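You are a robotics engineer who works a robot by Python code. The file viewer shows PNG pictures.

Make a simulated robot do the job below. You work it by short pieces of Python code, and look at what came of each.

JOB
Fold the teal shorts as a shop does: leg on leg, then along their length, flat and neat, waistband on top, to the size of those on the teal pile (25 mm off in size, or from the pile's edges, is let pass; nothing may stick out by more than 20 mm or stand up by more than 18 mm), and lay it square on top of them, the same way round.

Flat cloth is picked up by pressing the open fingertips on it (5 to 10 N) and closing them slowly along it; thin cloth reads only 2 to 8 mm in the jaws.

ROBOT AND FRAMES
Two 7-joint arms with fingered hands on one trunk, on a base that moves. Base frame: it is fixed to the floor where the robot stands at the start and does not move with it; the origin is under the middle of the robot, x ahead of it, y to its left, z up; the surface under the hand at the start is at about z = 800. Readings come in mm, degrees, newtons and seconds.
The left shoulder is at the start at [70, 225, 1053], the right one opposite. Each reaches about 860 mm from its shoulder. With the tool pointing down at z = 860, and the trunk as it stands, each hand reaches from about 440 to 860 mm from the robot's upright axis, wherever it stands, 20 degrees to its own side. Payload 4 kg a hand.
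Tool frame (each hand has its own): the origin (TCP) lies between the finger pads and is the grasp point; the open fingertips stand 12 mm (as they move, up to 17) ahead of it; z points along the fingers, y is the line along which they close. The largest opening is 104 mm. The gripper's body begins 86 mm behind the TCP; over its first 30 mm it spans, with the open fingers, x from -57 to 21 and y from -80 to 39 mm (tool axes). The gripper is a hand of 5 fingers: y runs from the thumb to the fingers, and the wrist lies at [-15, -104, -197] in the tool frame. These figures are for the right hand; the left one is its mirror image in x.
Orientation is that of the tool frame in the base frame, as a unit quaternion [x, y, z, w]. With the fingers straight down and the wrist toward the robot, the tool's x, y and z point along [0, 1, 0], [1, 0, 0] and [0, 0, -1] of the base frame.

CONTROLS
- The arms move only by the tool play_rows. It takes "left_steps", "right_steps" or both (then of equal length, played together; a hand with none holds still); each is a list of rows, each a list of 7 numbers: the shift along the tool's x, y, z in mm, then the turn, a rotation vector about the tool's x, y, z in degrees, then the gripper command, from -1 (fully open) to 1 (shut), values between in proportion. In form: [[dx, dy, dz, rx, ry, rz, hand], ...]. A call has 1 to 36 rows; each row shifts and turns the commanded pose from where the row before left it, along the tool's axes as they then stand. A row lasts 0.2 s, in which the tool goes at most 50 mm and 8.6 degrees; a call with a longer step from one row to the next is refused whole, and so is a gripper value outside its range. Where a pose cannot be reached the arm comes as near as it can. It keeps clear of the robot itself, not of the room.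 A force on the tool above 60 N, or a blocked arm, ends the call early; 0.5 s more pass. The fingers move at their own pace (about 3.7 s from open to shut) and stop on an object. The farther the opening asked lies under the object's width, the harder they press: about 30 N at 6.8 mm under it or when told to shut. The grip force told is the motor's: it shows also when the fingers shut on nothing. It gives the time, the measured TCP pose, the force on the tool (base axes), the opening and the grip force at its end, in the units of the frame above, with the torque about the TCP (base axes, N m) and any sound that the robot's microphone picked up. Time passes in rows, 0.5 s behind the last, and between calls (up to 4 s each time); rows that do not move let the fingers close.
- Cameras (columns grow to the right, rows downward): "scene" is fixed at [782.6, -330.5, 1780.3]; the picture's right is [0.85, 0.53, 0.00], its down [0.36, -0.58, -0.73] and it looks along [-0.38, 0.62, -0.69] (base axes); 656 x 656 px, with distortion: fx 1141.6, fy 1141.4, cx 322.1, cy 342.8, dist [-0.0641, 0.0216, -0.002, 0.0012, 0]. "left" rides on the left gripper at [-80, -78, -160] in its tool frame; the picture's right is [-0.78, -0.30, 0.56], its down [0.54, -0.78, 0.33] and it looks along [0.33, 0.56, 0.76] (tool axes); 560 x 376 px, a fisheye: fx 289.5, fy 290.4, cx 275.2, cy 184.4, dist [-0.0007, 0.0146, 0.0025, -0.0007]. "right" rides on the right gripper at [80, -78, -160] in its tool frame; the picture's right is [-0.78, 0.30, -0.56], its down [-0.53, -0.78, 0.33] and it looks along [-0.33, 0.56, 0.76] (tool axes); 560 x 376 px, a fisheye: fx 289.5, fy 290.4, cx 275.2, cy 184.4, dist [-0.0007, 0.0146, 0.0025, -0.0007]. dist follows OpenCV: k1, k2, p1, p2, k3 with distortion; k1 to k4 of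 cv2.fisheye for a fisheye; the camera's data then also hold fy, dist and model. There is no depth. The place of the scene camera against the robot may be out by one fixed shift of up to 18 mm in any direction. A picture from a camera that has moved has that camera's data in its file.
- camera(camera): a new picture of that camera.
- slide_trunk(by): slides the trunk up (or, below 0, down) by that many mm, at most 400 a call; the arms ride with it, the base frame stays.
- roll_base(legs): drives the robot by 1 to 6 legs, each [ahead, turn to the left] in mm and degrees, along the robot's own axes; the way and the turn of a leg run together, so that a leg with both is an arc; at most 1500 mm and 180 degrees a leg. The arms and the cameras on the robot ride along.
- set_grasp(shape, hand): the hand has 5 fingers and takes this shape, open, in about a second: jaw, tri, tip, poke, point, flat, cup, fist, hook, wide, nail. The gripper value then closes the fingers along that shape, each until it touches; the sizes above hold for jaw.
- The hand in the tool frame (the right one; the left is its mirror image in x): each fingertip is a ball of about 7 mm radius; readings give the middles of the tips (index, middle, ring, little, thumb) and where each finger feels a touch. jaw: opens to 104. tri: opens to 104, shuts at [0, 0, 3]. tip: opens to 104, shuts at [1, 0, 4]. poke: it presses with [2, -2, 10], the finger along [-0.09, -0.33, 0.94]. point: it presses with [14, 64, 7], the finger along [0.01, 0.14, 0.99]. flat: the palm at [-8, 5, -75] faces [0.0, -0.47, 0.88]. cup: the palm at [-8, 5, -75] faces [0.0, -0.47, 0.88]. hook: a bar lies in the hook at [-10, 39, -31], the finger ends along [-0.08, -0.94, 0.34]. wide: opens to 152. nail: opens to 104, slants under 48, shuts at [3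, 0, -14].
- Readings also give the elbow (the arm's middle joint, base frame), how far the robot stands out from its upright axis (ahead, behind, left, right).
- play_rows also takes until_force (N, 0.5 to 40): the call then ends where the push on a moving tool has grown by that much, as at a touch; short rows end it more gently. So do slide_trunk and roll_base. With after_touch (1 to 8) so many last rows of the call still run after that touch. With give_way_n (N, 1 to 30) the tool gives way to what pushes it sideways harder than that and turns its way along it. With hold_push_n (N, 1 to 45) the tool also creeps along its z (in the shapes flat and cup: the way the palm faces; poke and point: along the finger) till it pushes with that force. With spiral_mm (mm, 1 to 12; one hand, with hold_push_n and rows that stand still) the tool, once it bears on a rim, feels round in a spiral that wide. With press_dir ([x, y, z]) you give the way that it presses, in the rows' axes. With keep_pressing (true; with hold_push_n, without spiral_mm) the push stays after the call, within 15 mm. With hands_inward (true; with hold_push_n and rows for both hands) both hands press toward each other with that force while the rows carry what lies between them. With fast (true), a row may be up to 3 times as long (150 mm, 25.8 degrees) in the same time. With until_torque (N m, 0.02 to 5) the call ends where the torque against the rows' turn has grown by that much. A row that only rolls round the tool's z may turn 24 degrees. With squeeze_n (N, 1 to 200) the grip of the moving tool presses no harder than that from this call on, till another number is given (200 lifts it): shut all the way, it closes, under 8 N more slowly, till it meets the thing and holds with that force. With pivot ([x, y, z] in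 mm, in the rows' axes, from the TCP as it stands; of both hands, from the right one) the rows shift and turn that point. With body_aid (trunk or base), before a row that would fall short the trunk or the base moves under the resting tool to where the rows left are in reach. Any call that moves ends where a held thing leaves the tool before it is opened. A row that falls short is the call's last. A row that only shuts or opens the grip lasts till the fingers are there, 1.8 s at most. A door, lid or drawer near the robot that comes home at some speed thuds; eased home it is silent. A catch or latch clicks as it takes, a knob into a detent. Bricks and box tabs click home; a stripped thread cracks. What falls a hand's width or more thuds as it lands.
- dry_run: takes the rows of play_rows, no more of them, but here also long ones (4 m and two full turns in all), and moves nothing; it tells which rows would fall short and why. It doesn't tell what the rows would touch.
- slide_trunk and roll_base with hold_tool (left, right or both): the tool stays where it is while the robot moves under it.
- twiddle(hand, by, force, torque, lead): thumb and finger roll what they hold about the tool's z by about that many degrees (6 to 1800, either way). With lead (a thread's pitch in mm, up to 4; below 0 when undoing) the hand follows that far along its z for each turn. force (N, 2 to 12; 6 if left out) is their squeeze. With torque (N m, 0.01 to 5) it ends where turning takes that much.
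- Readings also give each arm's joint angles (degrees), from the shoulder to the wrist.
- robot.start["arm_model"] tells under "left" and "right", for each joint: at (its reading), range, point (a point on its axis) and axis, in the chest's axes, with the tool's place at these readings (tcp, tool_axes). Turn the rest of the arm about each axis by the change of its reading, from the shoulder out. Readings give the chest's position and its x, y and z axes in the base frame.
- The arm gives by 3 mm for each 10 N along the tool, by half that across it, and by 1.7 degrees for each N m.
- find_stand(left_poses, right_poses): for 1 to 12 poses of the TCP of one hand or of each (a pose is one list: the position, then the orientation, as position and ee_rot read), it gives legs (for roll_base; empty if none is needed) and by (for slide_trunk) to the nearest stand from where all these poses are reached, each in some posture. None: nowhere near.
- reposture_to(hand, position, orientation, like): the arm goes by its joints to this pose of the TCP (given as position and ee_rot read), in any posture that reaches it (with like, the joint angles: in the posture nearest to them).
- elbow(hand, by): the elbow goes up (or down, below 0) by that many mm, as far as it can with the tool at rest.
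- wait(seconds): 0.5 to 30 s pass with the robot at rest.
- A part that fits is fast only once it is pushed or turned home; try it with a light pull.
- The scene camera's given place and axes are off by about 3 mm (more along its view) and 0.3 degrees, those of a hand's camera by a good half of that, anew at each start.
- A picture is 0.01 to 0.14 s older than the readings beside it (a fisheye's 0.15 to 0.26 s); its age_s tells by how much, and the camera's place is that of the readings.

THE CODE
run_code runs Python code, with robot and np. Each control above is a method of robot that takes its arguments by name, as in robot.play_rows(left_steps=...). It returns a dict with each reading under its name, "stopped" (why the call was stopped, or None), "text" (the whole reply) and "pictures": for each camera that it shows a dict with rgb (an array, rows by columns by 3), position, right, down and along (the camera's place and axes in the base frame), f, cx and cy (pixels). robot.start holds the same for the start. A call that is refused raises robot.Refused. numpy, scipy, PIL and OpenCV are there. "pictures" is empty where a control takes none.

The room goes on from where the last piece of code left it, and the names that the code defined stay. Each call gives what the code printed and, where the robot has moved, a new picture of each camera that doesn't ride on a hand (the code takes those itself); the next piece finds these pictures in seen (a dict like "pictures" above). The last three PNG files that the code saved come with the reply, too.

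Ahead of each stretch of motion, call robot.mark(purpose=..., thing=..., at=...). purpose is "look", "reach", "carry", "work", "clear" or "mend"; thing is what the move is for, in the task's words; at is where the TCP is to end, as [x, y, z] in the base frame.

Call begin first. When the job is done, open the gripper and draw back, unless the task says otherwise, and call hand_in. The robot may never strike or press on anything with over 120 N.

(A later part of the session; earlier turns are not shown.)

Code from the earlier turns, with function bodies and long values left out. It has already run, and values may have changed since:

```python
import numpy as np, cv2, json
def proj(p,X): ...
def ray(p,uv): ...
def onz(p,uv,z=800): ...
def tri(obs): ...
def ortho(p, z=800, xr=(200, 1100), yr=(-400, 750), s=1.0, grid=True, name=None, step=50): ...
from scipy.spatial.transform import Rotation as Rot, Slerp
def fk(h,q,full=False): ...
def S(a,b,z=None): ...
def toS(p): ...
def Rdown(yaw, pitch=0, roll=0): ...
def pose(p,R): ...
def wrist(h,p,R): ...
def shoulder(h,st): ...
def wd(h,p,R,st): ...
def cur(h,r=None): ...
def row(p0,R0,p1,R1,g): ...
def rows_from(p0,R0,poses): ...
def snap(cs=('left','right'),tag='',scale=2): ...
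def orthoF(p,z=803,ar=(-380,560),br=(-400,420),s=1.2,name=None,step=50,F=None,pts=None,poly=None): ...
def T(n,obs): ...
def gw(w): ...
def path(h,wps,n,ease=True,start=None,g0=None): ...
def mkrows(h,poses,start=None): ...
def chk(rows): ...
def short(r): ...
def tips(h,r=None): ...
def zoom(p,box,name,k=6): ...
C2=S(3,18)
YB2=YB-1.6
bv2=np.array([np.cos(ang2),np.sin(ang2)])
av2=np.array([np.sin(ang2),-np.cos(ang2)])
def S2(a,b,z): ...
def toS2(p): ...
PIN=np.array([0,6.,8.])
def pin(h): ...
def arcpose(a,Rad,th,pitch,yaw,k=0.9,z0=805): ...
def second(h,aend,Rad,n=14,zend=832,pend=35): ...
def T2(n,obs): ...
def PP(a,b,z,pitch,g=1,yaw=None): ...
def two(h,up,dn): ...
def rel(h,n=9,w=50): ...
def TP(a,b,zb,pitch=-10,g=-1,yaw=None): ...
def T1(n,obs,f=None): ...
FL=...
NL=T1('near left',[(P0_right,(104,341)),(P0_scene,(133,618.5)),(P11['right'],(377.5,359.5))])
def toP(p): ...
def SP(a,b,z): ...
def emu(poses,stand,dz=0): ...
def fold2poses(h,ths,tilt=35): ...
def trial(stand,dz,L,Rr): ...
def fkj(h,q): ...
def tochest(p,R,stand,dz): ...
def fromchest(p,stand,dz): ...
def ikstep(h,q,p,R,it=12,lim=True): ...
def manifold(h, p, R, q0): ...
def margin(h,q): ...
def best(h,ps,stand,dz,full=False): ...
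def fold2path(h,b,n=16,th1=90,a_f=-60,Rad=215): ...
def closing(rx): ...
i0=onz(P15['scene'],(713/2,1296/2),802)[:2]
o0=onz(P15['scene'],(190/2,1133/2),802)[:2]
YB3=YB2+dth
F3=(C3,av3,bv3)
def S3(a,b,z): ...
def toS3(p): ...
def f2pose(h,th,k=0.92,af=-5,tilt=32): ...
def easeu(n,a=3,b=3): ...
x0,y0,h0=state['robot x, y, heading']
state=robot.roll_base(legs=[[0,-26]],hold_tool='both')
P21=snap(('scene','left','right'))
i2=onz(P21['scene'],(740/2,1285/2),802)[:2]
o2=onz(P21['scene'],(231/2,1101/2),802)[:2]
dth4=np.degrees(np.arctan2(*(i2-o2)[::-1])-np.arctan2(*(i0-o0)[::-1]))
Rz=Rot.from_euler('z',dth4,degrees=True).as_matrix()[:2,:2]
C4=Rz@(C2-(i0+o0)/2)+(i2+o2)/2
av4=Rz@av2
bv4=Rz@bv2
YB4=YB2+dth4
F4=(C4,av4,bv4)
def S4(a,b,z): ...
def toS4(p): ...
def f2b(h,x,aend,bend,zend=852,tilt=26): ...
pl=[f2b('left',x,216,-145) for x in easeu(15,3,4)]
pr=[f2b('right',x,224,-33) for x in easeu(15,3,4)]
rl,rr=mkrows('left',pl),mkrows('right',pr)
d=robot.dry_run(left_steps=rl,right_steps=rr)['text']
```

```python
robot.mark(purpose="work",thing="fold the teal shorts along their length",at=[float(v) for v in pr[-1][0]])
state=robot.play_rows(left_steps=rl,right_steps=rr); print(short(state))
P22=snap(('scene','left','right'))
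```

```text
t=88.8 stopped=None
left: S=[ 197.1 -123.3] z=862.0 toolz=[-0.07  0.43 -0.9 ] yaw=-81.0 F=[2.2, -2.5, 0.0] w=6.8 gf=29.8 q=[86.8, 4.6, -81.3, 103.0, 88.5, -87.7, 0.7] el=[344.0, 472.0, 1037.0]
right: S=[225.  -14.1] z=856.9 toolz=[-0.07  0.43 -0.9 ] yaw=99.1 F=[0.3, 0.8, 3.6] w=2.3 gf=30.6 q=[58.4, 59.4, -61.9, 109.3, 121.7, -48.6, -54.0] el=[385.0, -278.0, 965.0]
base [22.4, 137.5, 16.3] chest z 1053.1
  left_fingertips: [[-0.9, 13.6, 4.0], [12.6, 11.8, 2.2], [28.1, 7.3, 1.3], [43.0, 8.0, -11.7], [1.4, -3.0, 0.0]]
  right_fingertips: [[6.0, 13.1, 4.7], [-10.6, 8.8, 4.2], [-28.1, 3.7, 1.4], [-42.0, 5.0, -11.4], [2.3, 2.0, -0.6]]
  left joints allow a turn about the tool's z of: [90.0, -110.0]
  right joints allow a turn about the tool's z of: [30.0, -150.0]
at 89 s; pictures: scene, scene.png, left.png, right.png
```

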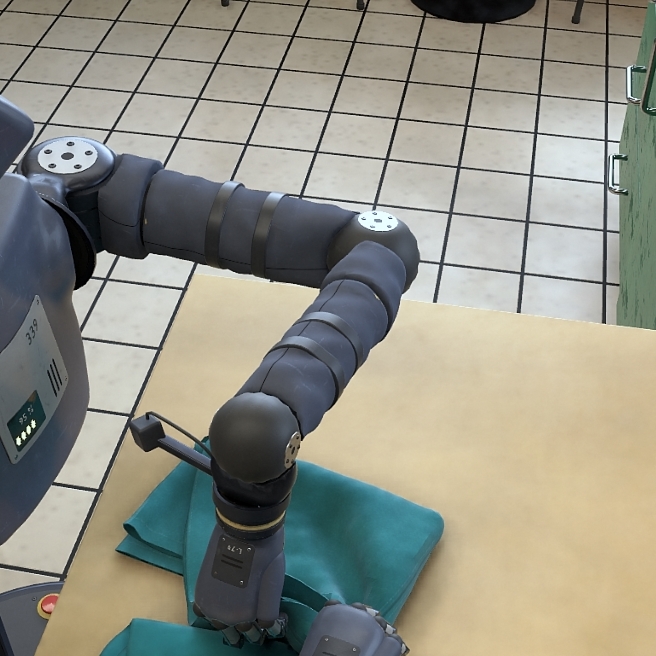

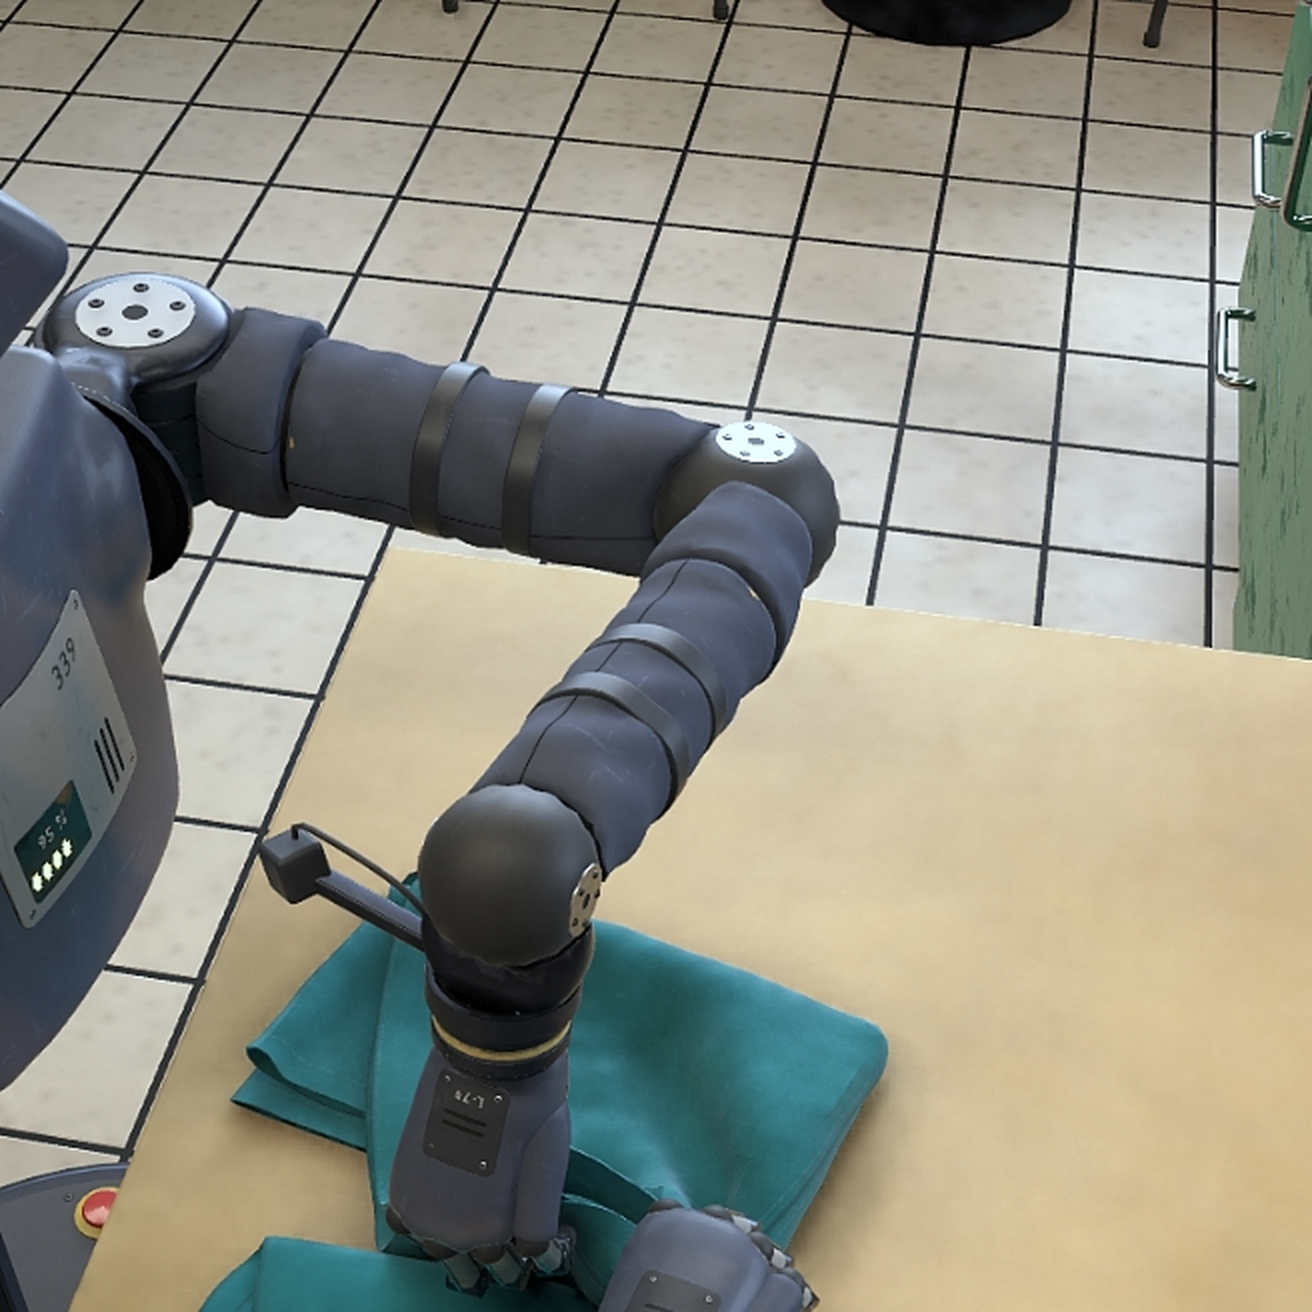

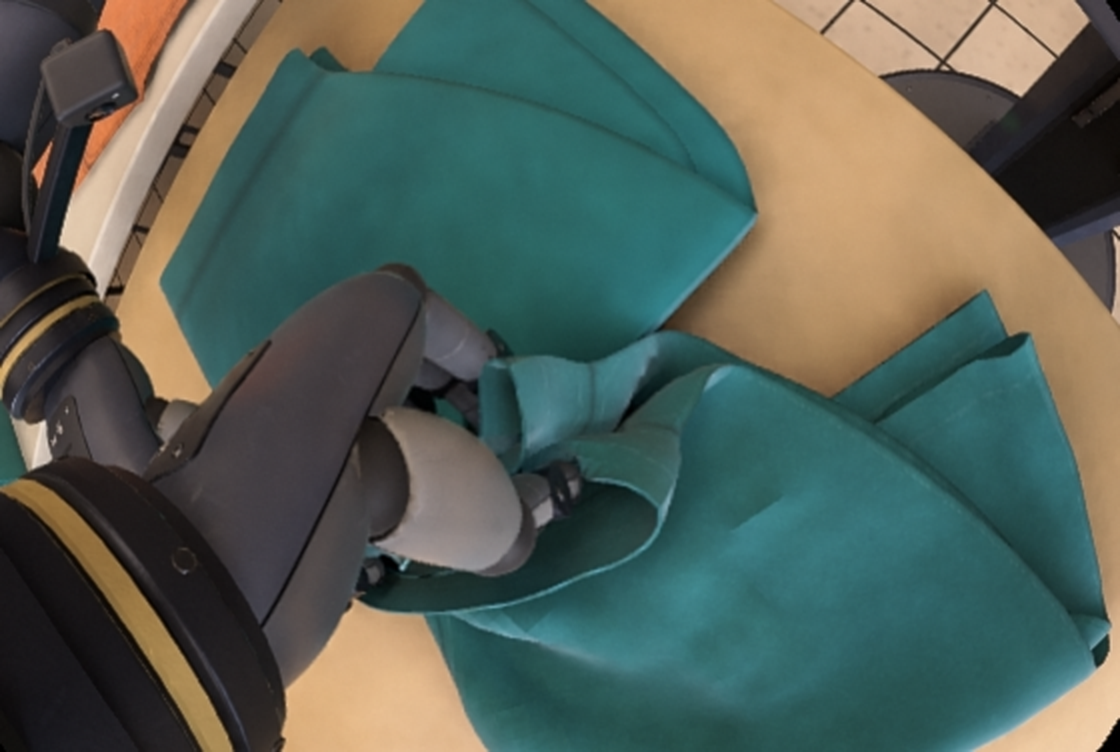

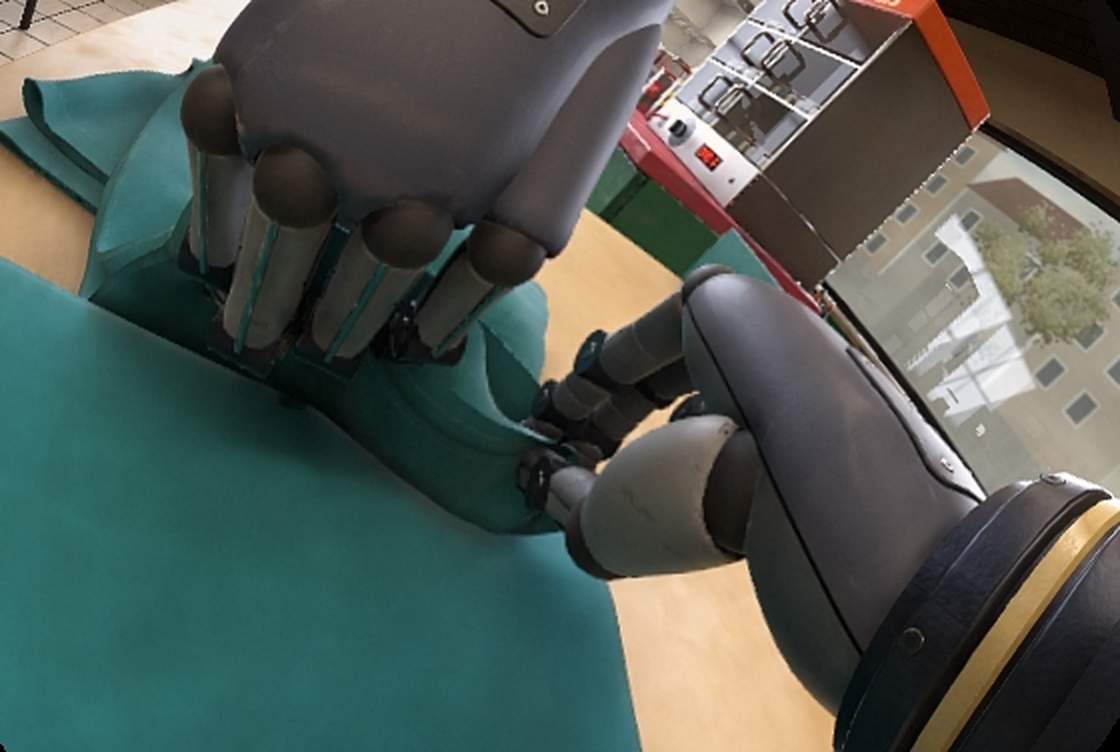

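```python
orthoF(P22['scene'],z=815,ar=(-100,340),br=(-360,60),s=2.4,name='a.png',F=F4,step=20)
orthoF(P22['left'],z=815,ar=(-100,340),br=(-360,60),s=2.4,name='b.png',F=F4,step=20,pts=[toS4(pin('left')),toS4(pin('right'))])
def T4(n,obs):
    X,e=tri([(p,np.array(uv)/2-0.25) for p,uv in obs]); print(n,X.round(1),toS4(X),e); return X
T4('low hem',[(P22['scene'],(231,1101)),(P22['left'],(987,290))])
T4('up hem',[(P22['scene'],(246,1050)),(P22['left'],(1030,334))])
T4('fold near',[(P22['scene'],(415,874)),(P22['left'],(1098,668))])
T4('fold near inner',[(P22['scene'],(392,885)),(P22['left'],(1109,622))])
```

```text
low hem [219.3 164.4 800.8] [ 184.  -316.7] [1.8, 1.8]
up hem [215.7 185.3 818.8] [ 162.8 -316.9] [2.1, 2.1]
fold near [235.  310.5 850.4] [  42.1 -278.3] [0.9, 0.9]
fold near inner [218.8 308.5 831.7] [  41.6 -294.6] [2.1, 2.1]
at 89 s; pictures: a.png, b.png
```

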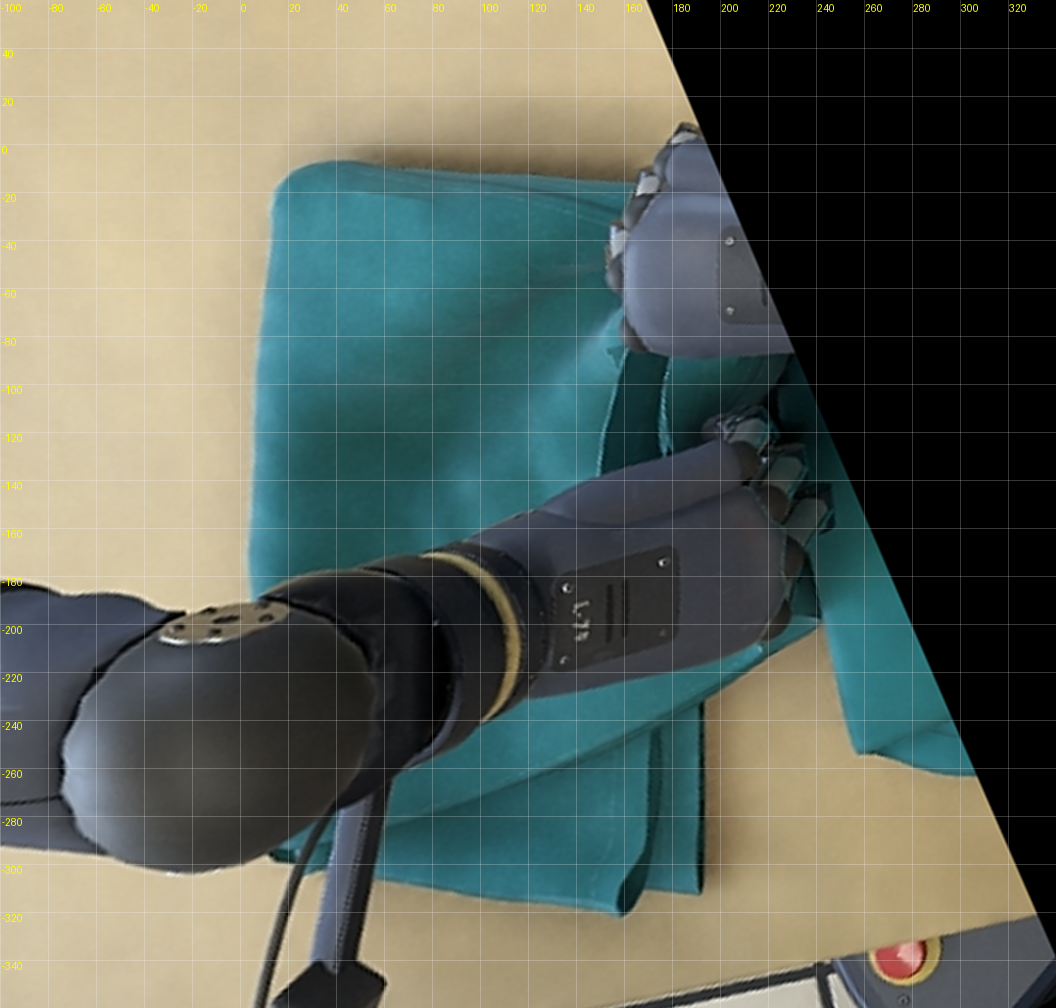

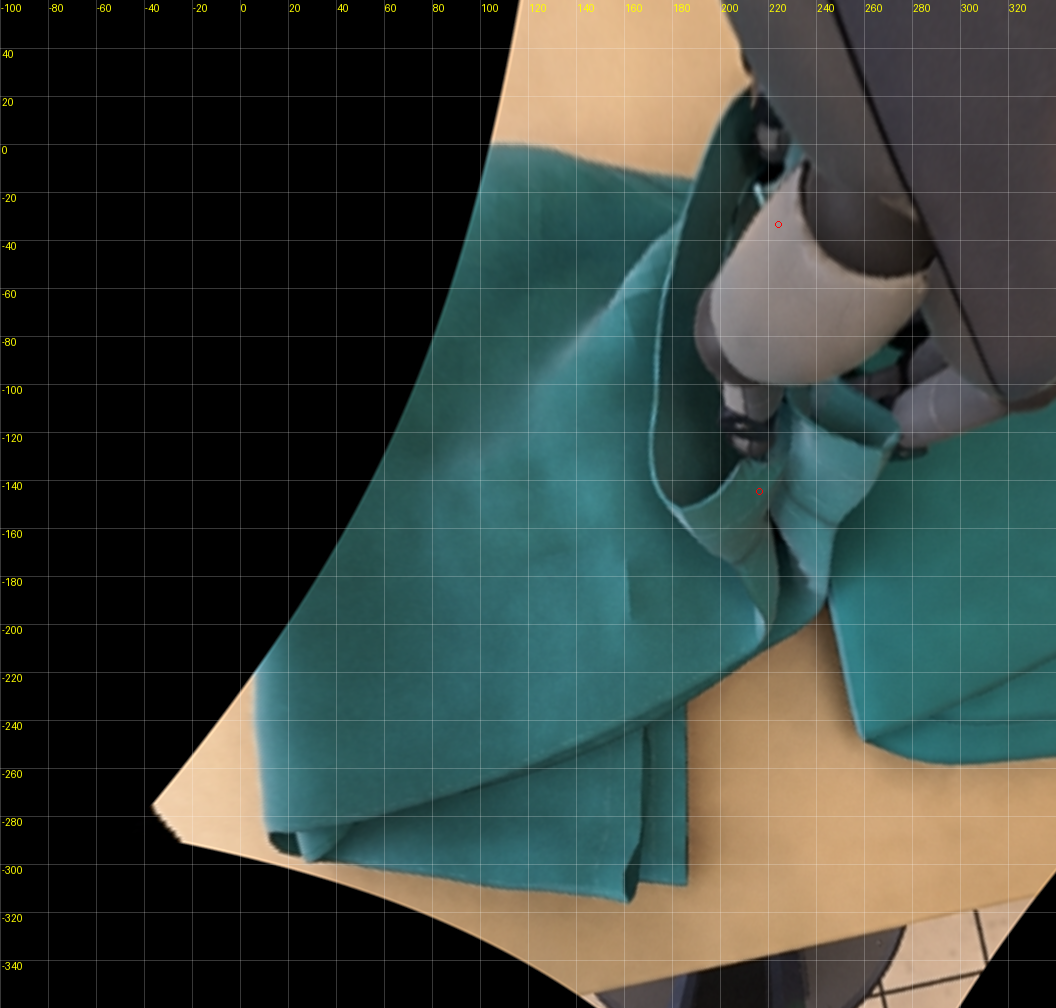

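```python
def Q(h,a,z,tl):
    b=-145 if h=='left' else -33; R=Rdown(YB4-90,-tl) if h=='left' else Rdown(YB4+90,tl)
    return (S4(a+(-4 if h=='left' else 4),b,z)-R@PIN,R,1)
def relay(h):
    a=path(h,[Q(h,180,930,23),Q(h,95,1003,18),Q(h,0,1022,13),Q(h,-52,992,10)],15,g0=1)
    b=path(h,[Q(h,20,977,15),Q(h,100,938,20),Q(h,154,888,24),Q(h,176,850,26)],15,g0=1,start=a[-1][:2])
    return a,b
(al,bl),(ar,br)=relay('left'),relay('right')
rl,rr=mkrows('left',al+bl),mkrows('right',ar+br); print(chk(rl),chk(rr))
d=robot.dry_run(left_steps=rl,right_steps=rr)['text']; print(d.split('\n')[0])
if d.startswith('every row'):
    robot.mark(purpose="mend",thing="fold line of the teal shorts",at=[float(v) for v in br[-1][0]])
    state=robot.play_rows(left_steps=rl,right_steps=rr); print(short(state))
    P23=snap(('right','left','scene'))
    orthoF(P23['scene'],z=815,ar=(-100,340),br=(-360,60),s=2.4,name='a.png',F=F4,step=20)
```

```text
(np.float64(28.7), np.float64(1.4)) (np.float64(28.7), np.float64(1.4))
every row is in reach
t=95.2 stopped=None
left: S=[ 152.7 -120.1] z=859.8 toolz=[-0.07  0.44 -0.9 ] yaw=-80.8 F=[1.4, -3.2, 0.9] w=6.8 gf=29.5 q=[83.5, 11.6, -78.4, 108.7, 87.5, -91.0, -0.9] el=[328.0, 510.0, 1021.0]
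right: S=[180.8  -9.3] z=854.6 toolz=[-0.07  0.43 -0.9 ] yaw=99.0 F=[-1.4, 1.0, 2.4] w=2.3 gf=29.9 q=[61.4, 53.2, -65.6, 108.8, 115.7, -45.2, -47.5] el=[407.0, -249.0, 959.0]
base [22.4, 137.5, 16.3] chest z 1053.4
  left_fingertips: [[-0.9, 13.6, 4.0], [11.7, 12.7, 4.3], [28.0, 8.7, 1.0], [43.0, 8.0, -11.7], [1.4, -3.0, 0.0]]
  right_fingertips: [[6.0, 13.1, 4.7], [-10.6, 8.8, 4.2], [-28.1, 3.7, 1.4], [-42.0, 5.0, -11.4], [2.3, 2.0, -0.6]]
  left joints allow a turn about the tool's z of: [100.0, -120.0]
  right joints allow a turn about the tool's z of: [20.0, -160.0]
at 95 s; pictures: scene, left.png, scene.png, a.png
```

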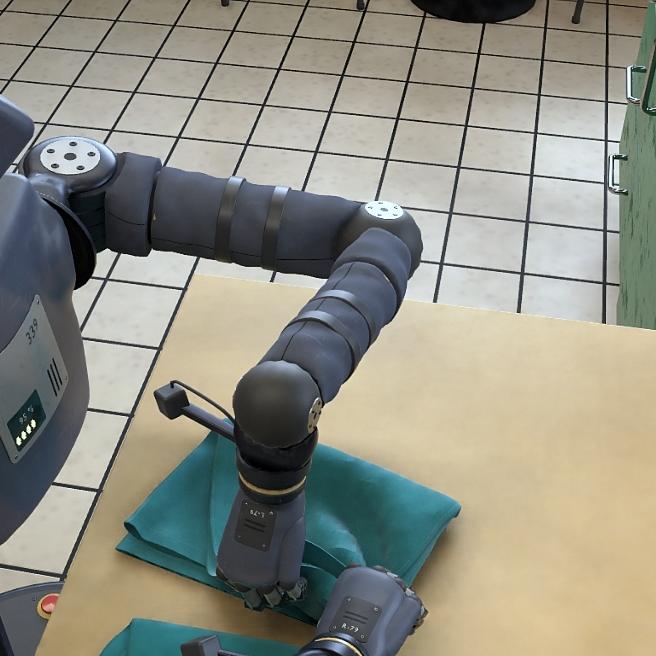

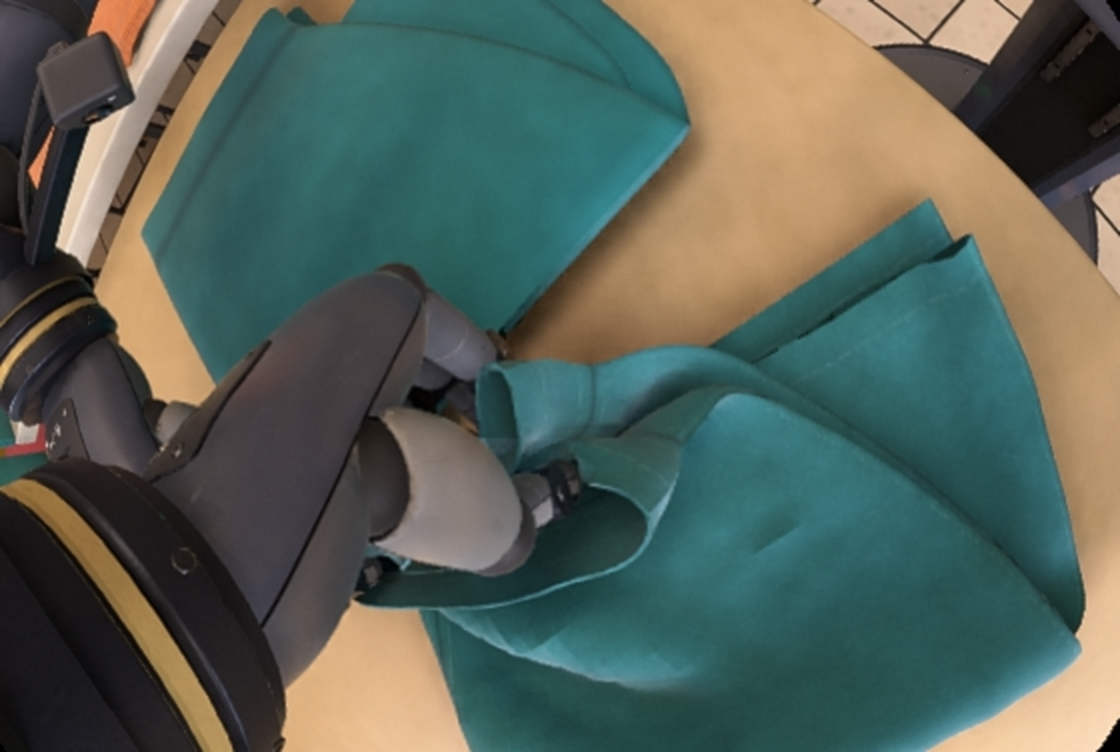

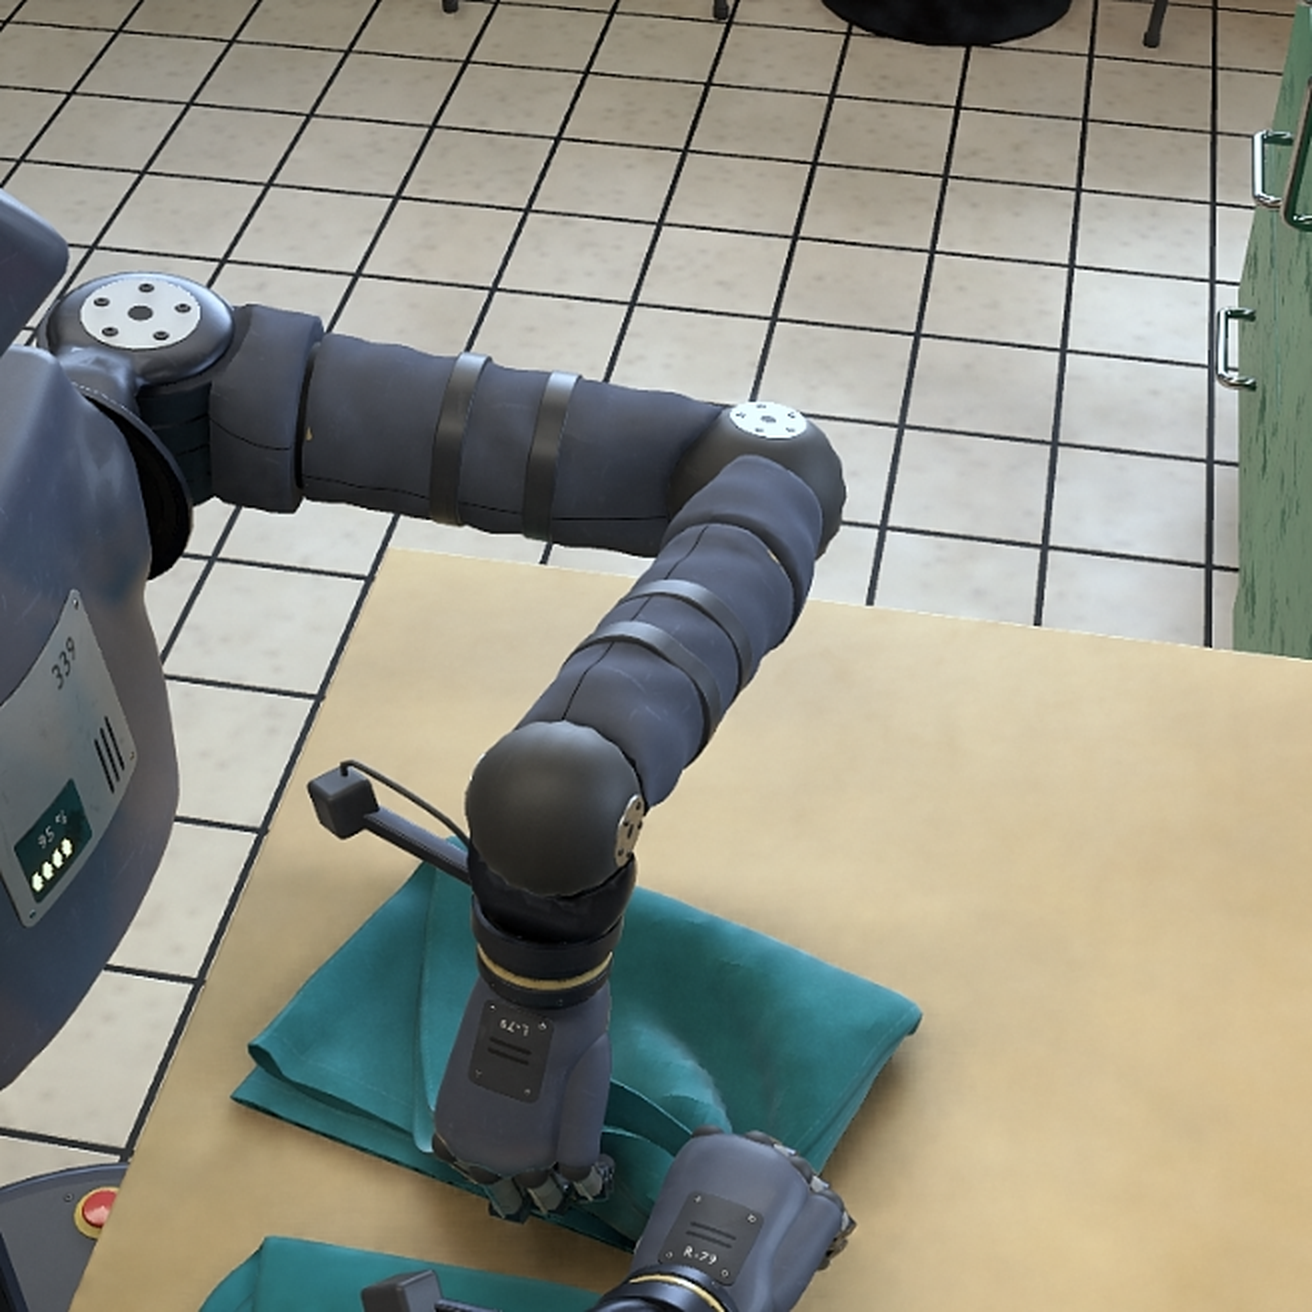

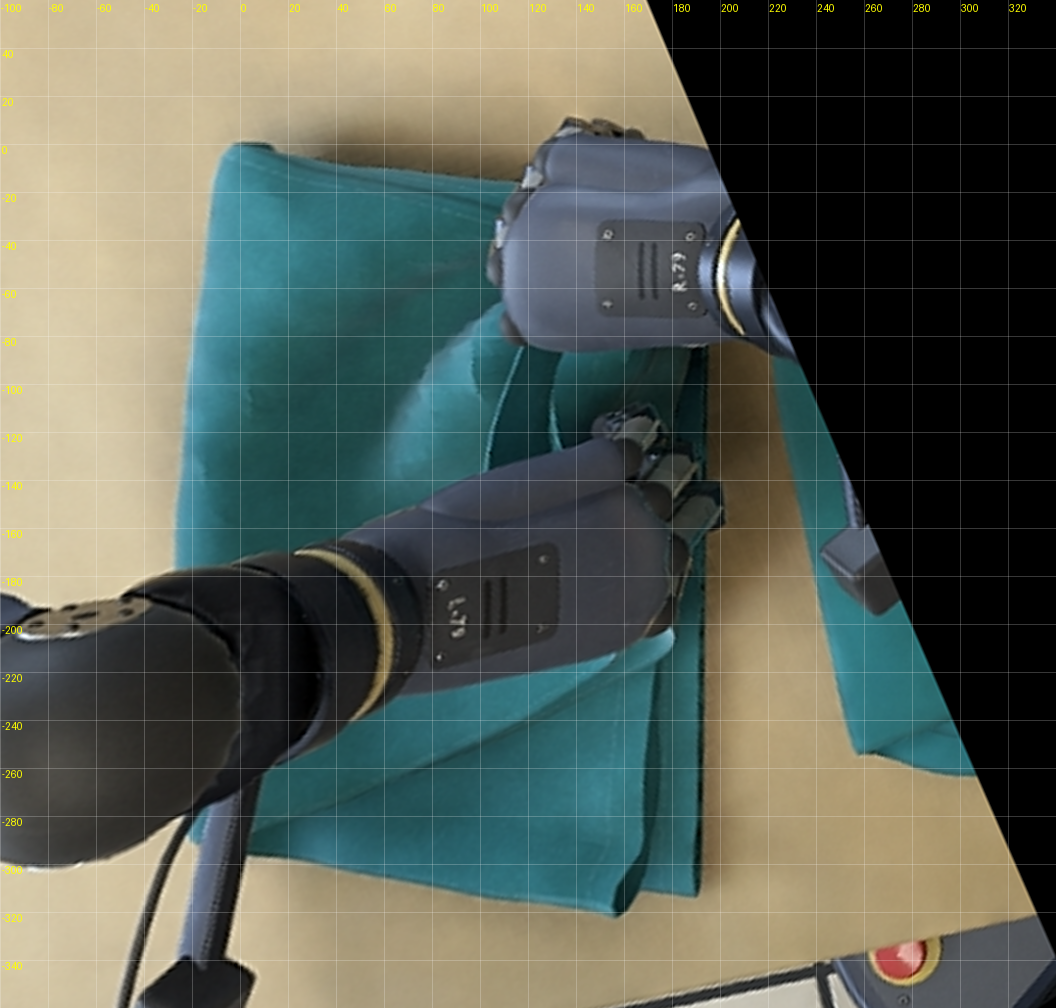

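```python
def relsweep(h):
    p,R=cur(h); a,b=toS4(p); z=p[2]; sh=16 if h=='left' else 2
    Rt=lambda tl: Rdown(YB4-90,-tl) if h=='left' else Rdown(YB4+90,tl)
    out=[(S4(a+sh*x,b,z),Rt(26),1) for x in (0.3,0.7,1)]
    a+=sh
    for i,w in enumerate([14,19,24,30,35,40]):
        x=(i+1)/6; out.append((S4(a+16*max(0,(i-1)/4),b,z+(851-z)*x),Rt(26-18*x),gw(w)))
    a+=16
    for x in (0.12,0.28,0.46,0.64,0.82,0.95,1):
        out.append((S4(a+(295-a)*x,b,851+14*max(0,x-0.64)/0.36),Rt(8-4*x),gw(min(50,40+40*x))))
    return out
pl,pr=relsweep('left'),relsweep('right')
rl,rr=mkrows('left',pl),mkrows('right',pr); print(chk(rl),chk(rr))
d=robot.dry_run(left_steps=rl,right_steps=rr)['text']; print(d.split('\n')[0])
if d.startswith('every row'):
    robot.mark(purpose="clear",thing="waistband of the teal shorts",at=[float(v) for v in pr[-1][0]])
    state=robot.play_rows(left_steps=rl,right_steps=rr); print(short(state))
    P24=snap(('scene','left','right'))
```

```text
(np.float64(18.2), np.float64(3.0)) (np.float64(17.3), np.float64(3.0))
every row is in reach
t=98.9 stopped=None
left: S=[ 277.2 -130.6] z=865.1 toolz=[-0.01  0.07 -1.  ] yaw=-81.2 F=[0.7, 0.0, 0.1] w=50.2 gf=0.1 q=[76.8, 3.4, -74.8, 103.5, 80.1, -73.9, -0.4] el=[338.9, 464.0, 983.0]
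right: S=[286.5 -17.9] z=864.6 toolz=[-0.01  0.08 -1.  ] yaw=99.0 F=[0.4, 1.1, 0.0] w=50.2 gf=0.1 q=[73.8, 61.5, -69.8, 110.2, 110.1, -64.8, -39.7] el=[394.0, -281.0, 1012.0]
base [22.4, 137.5, 16.3] chest z 1053.5
  left_fingertips: [[-6.2, 31.5, 3.7], [11.8, 31.5, 3.8], [28.3, 32.1, 0.9], [43.1, 34.2, -11.9], [-0.5, -32.6, 2.5]]
  right_fingertips: [[6.4, 32.0, 4.1], [-11.1, 33.3, 3.7], [-28.6, 32.5, 0.8], [-43.1, 34.6, -11.8], [-0.4, -33.9, 2.6]]
  left joints allow a turn about the tool's z of: [90.0, -110.0]
  right joints allow a turn about the tool's z of: [90.0, -150.0]
at 99 s; pictures: scene, scene.png, left.png, right.png
```

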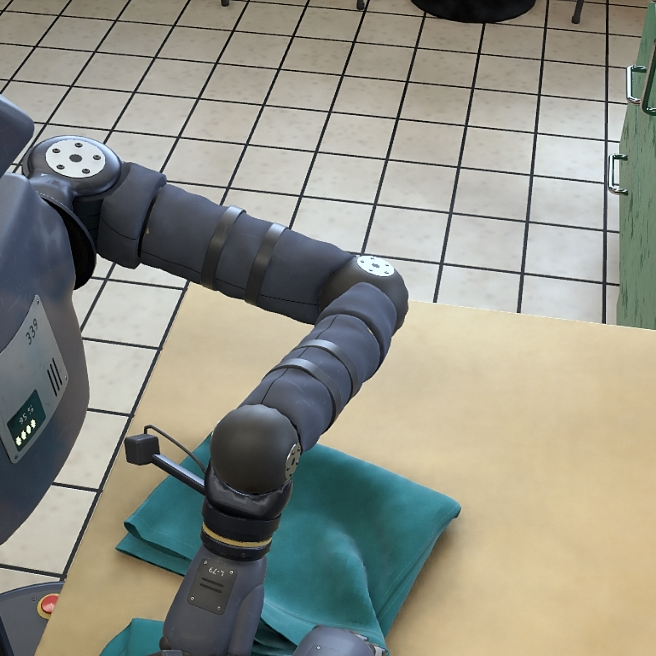

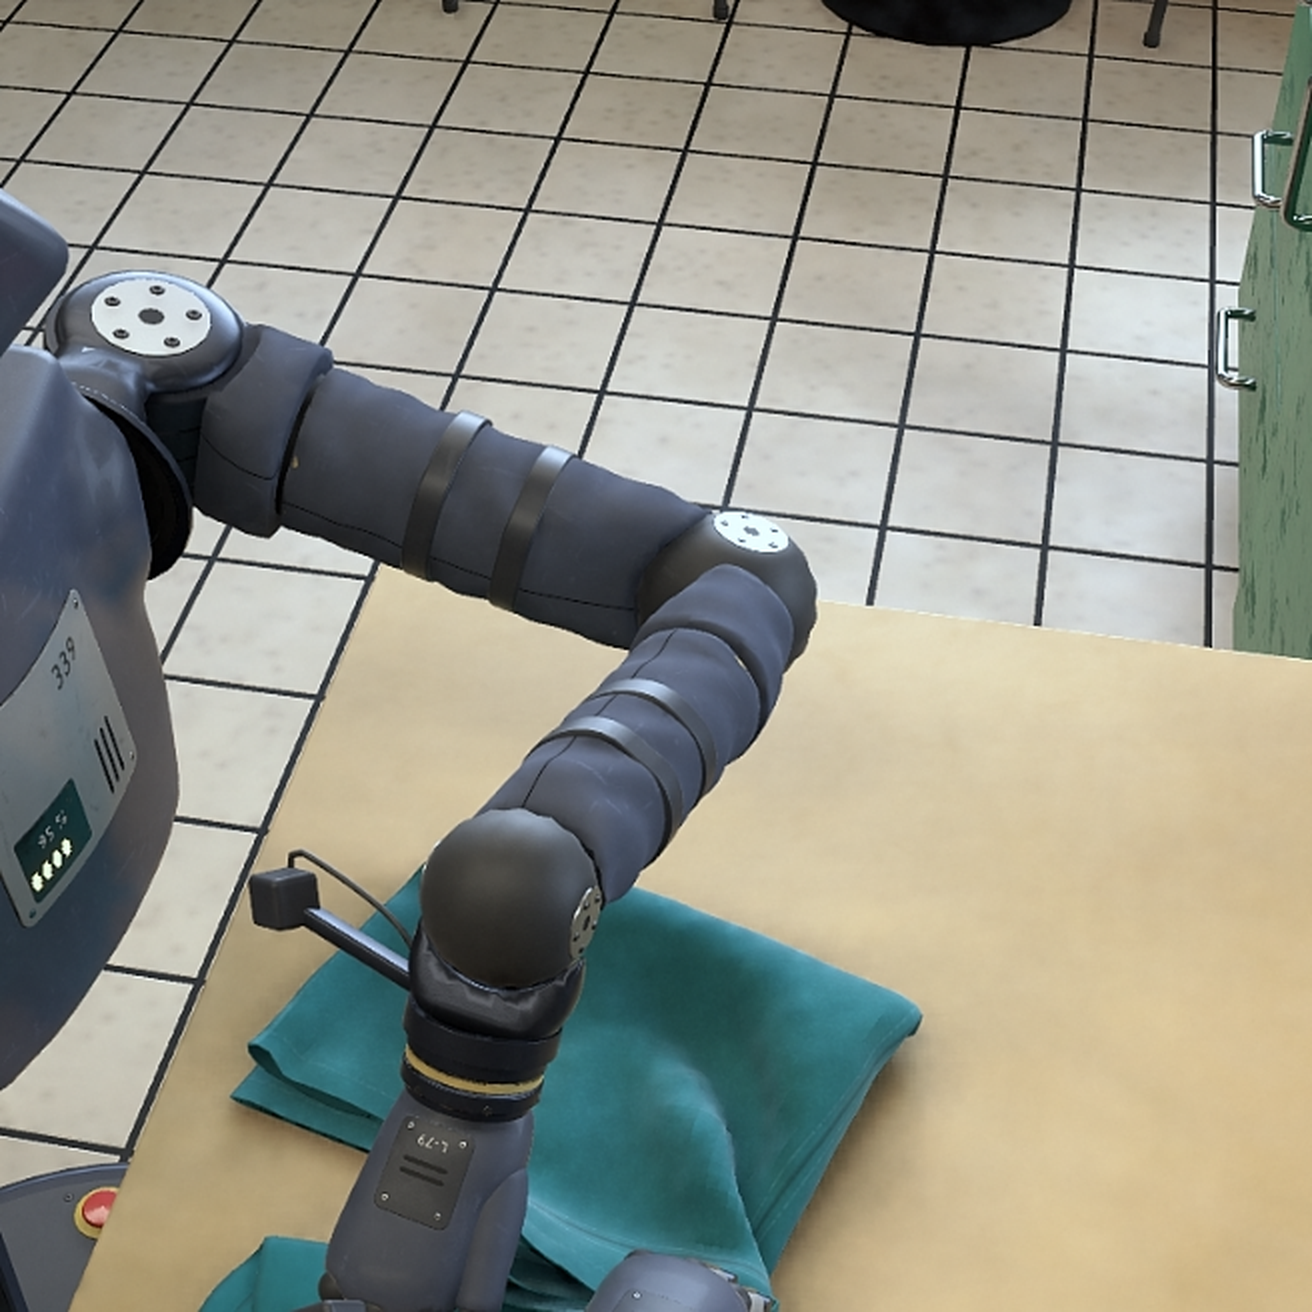

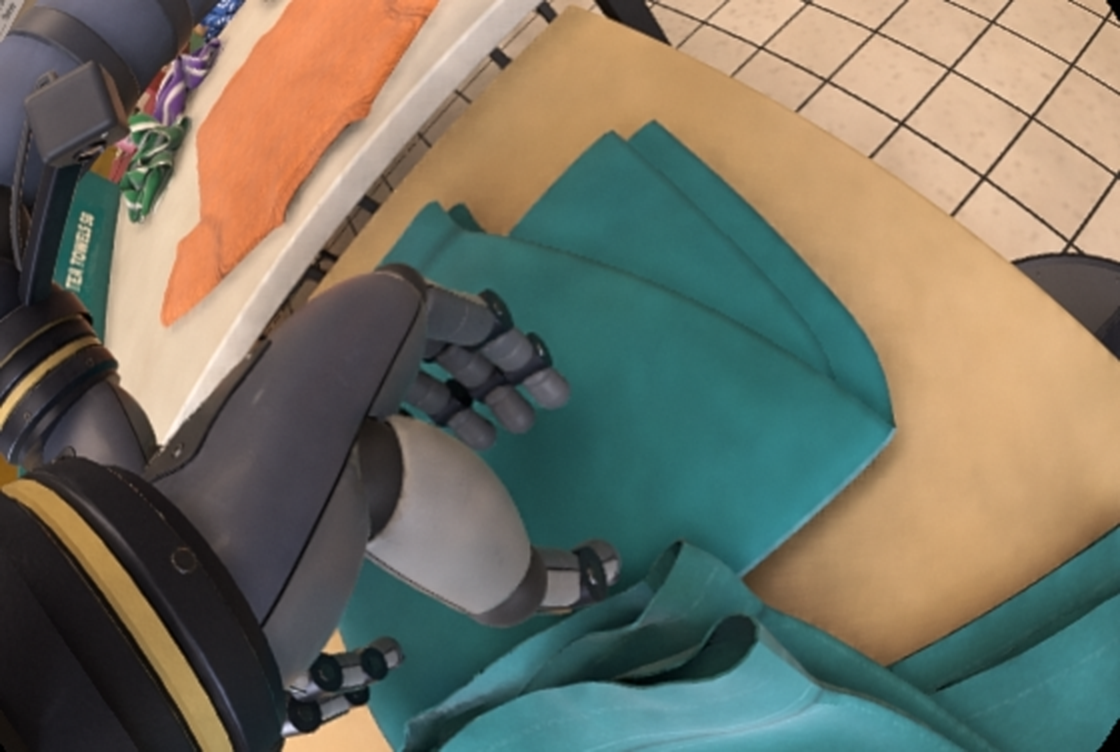

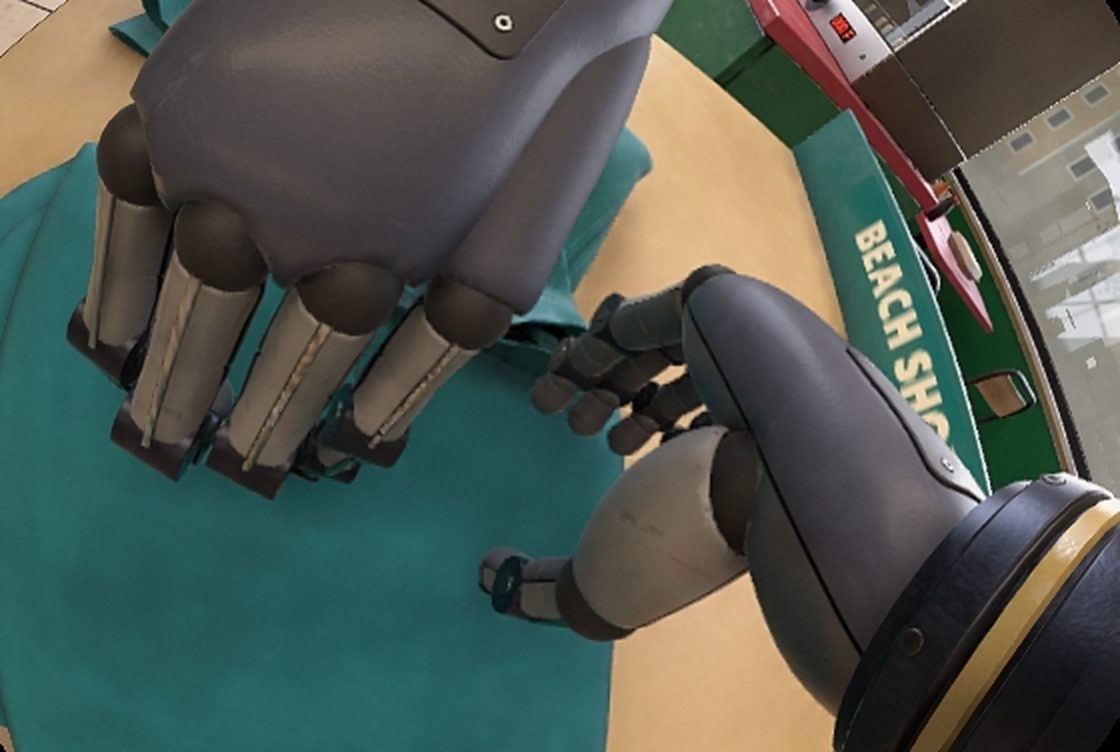

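```python
robot.mark(purpose="clear",thing="teal shorts",at=[float(v) for v in np.array(state['right_position'])+[0,0,130]])
state=robot.slide_trunk(by=130); print(short(state))
P25=snap(('scene','left','right'))
```

```text
t=101.2 stopped=None
left: S=[ 277.9 -130.8] z=993.6 toolz=[-0.01  0.07 -1.  ] yaw=-81.0 F=[0.0, -1.5, -0.1] w=50.2 gf=0.1 q=[76.8, 3.3, -75.0, 103.5, 80.0, -73.6, -0.3] el=[339.0, 464.0, 1113.0]
right: S=[286.  -17.9] z=993.8 toolz=[-0.01  0.08 -1.  ] yaw=99.0 F=[-0.2, 0.3, 1.2] w=50.2 gf=0.0 q=[74.4, 61.6, -70.8, 110.3, 110.3, -64.3, -39.8] el=[395.0, -281.0, 1143.0]
base [22.4, 137.5, 16.3] chest z 1183.5
  left_fingertips: [[-6.2, 31.5, 3.7], [11.8, 31.5, 3.8], [28.3, 32.1, 0.9], [43.1, 34.2, -11.9], [-0.5, -32.6, 2.5]]
  right_fingertips: [[6.4, 32.0, 4.1], [-11.1, 33.3, 3.7], [-28.6, 32.5, 0.8], [-43.1, 34.6, -11.8], [-0.4, -33.9, 2.6]]
at 101 s; pictures: scene, scene.png, left.png, right.png
```

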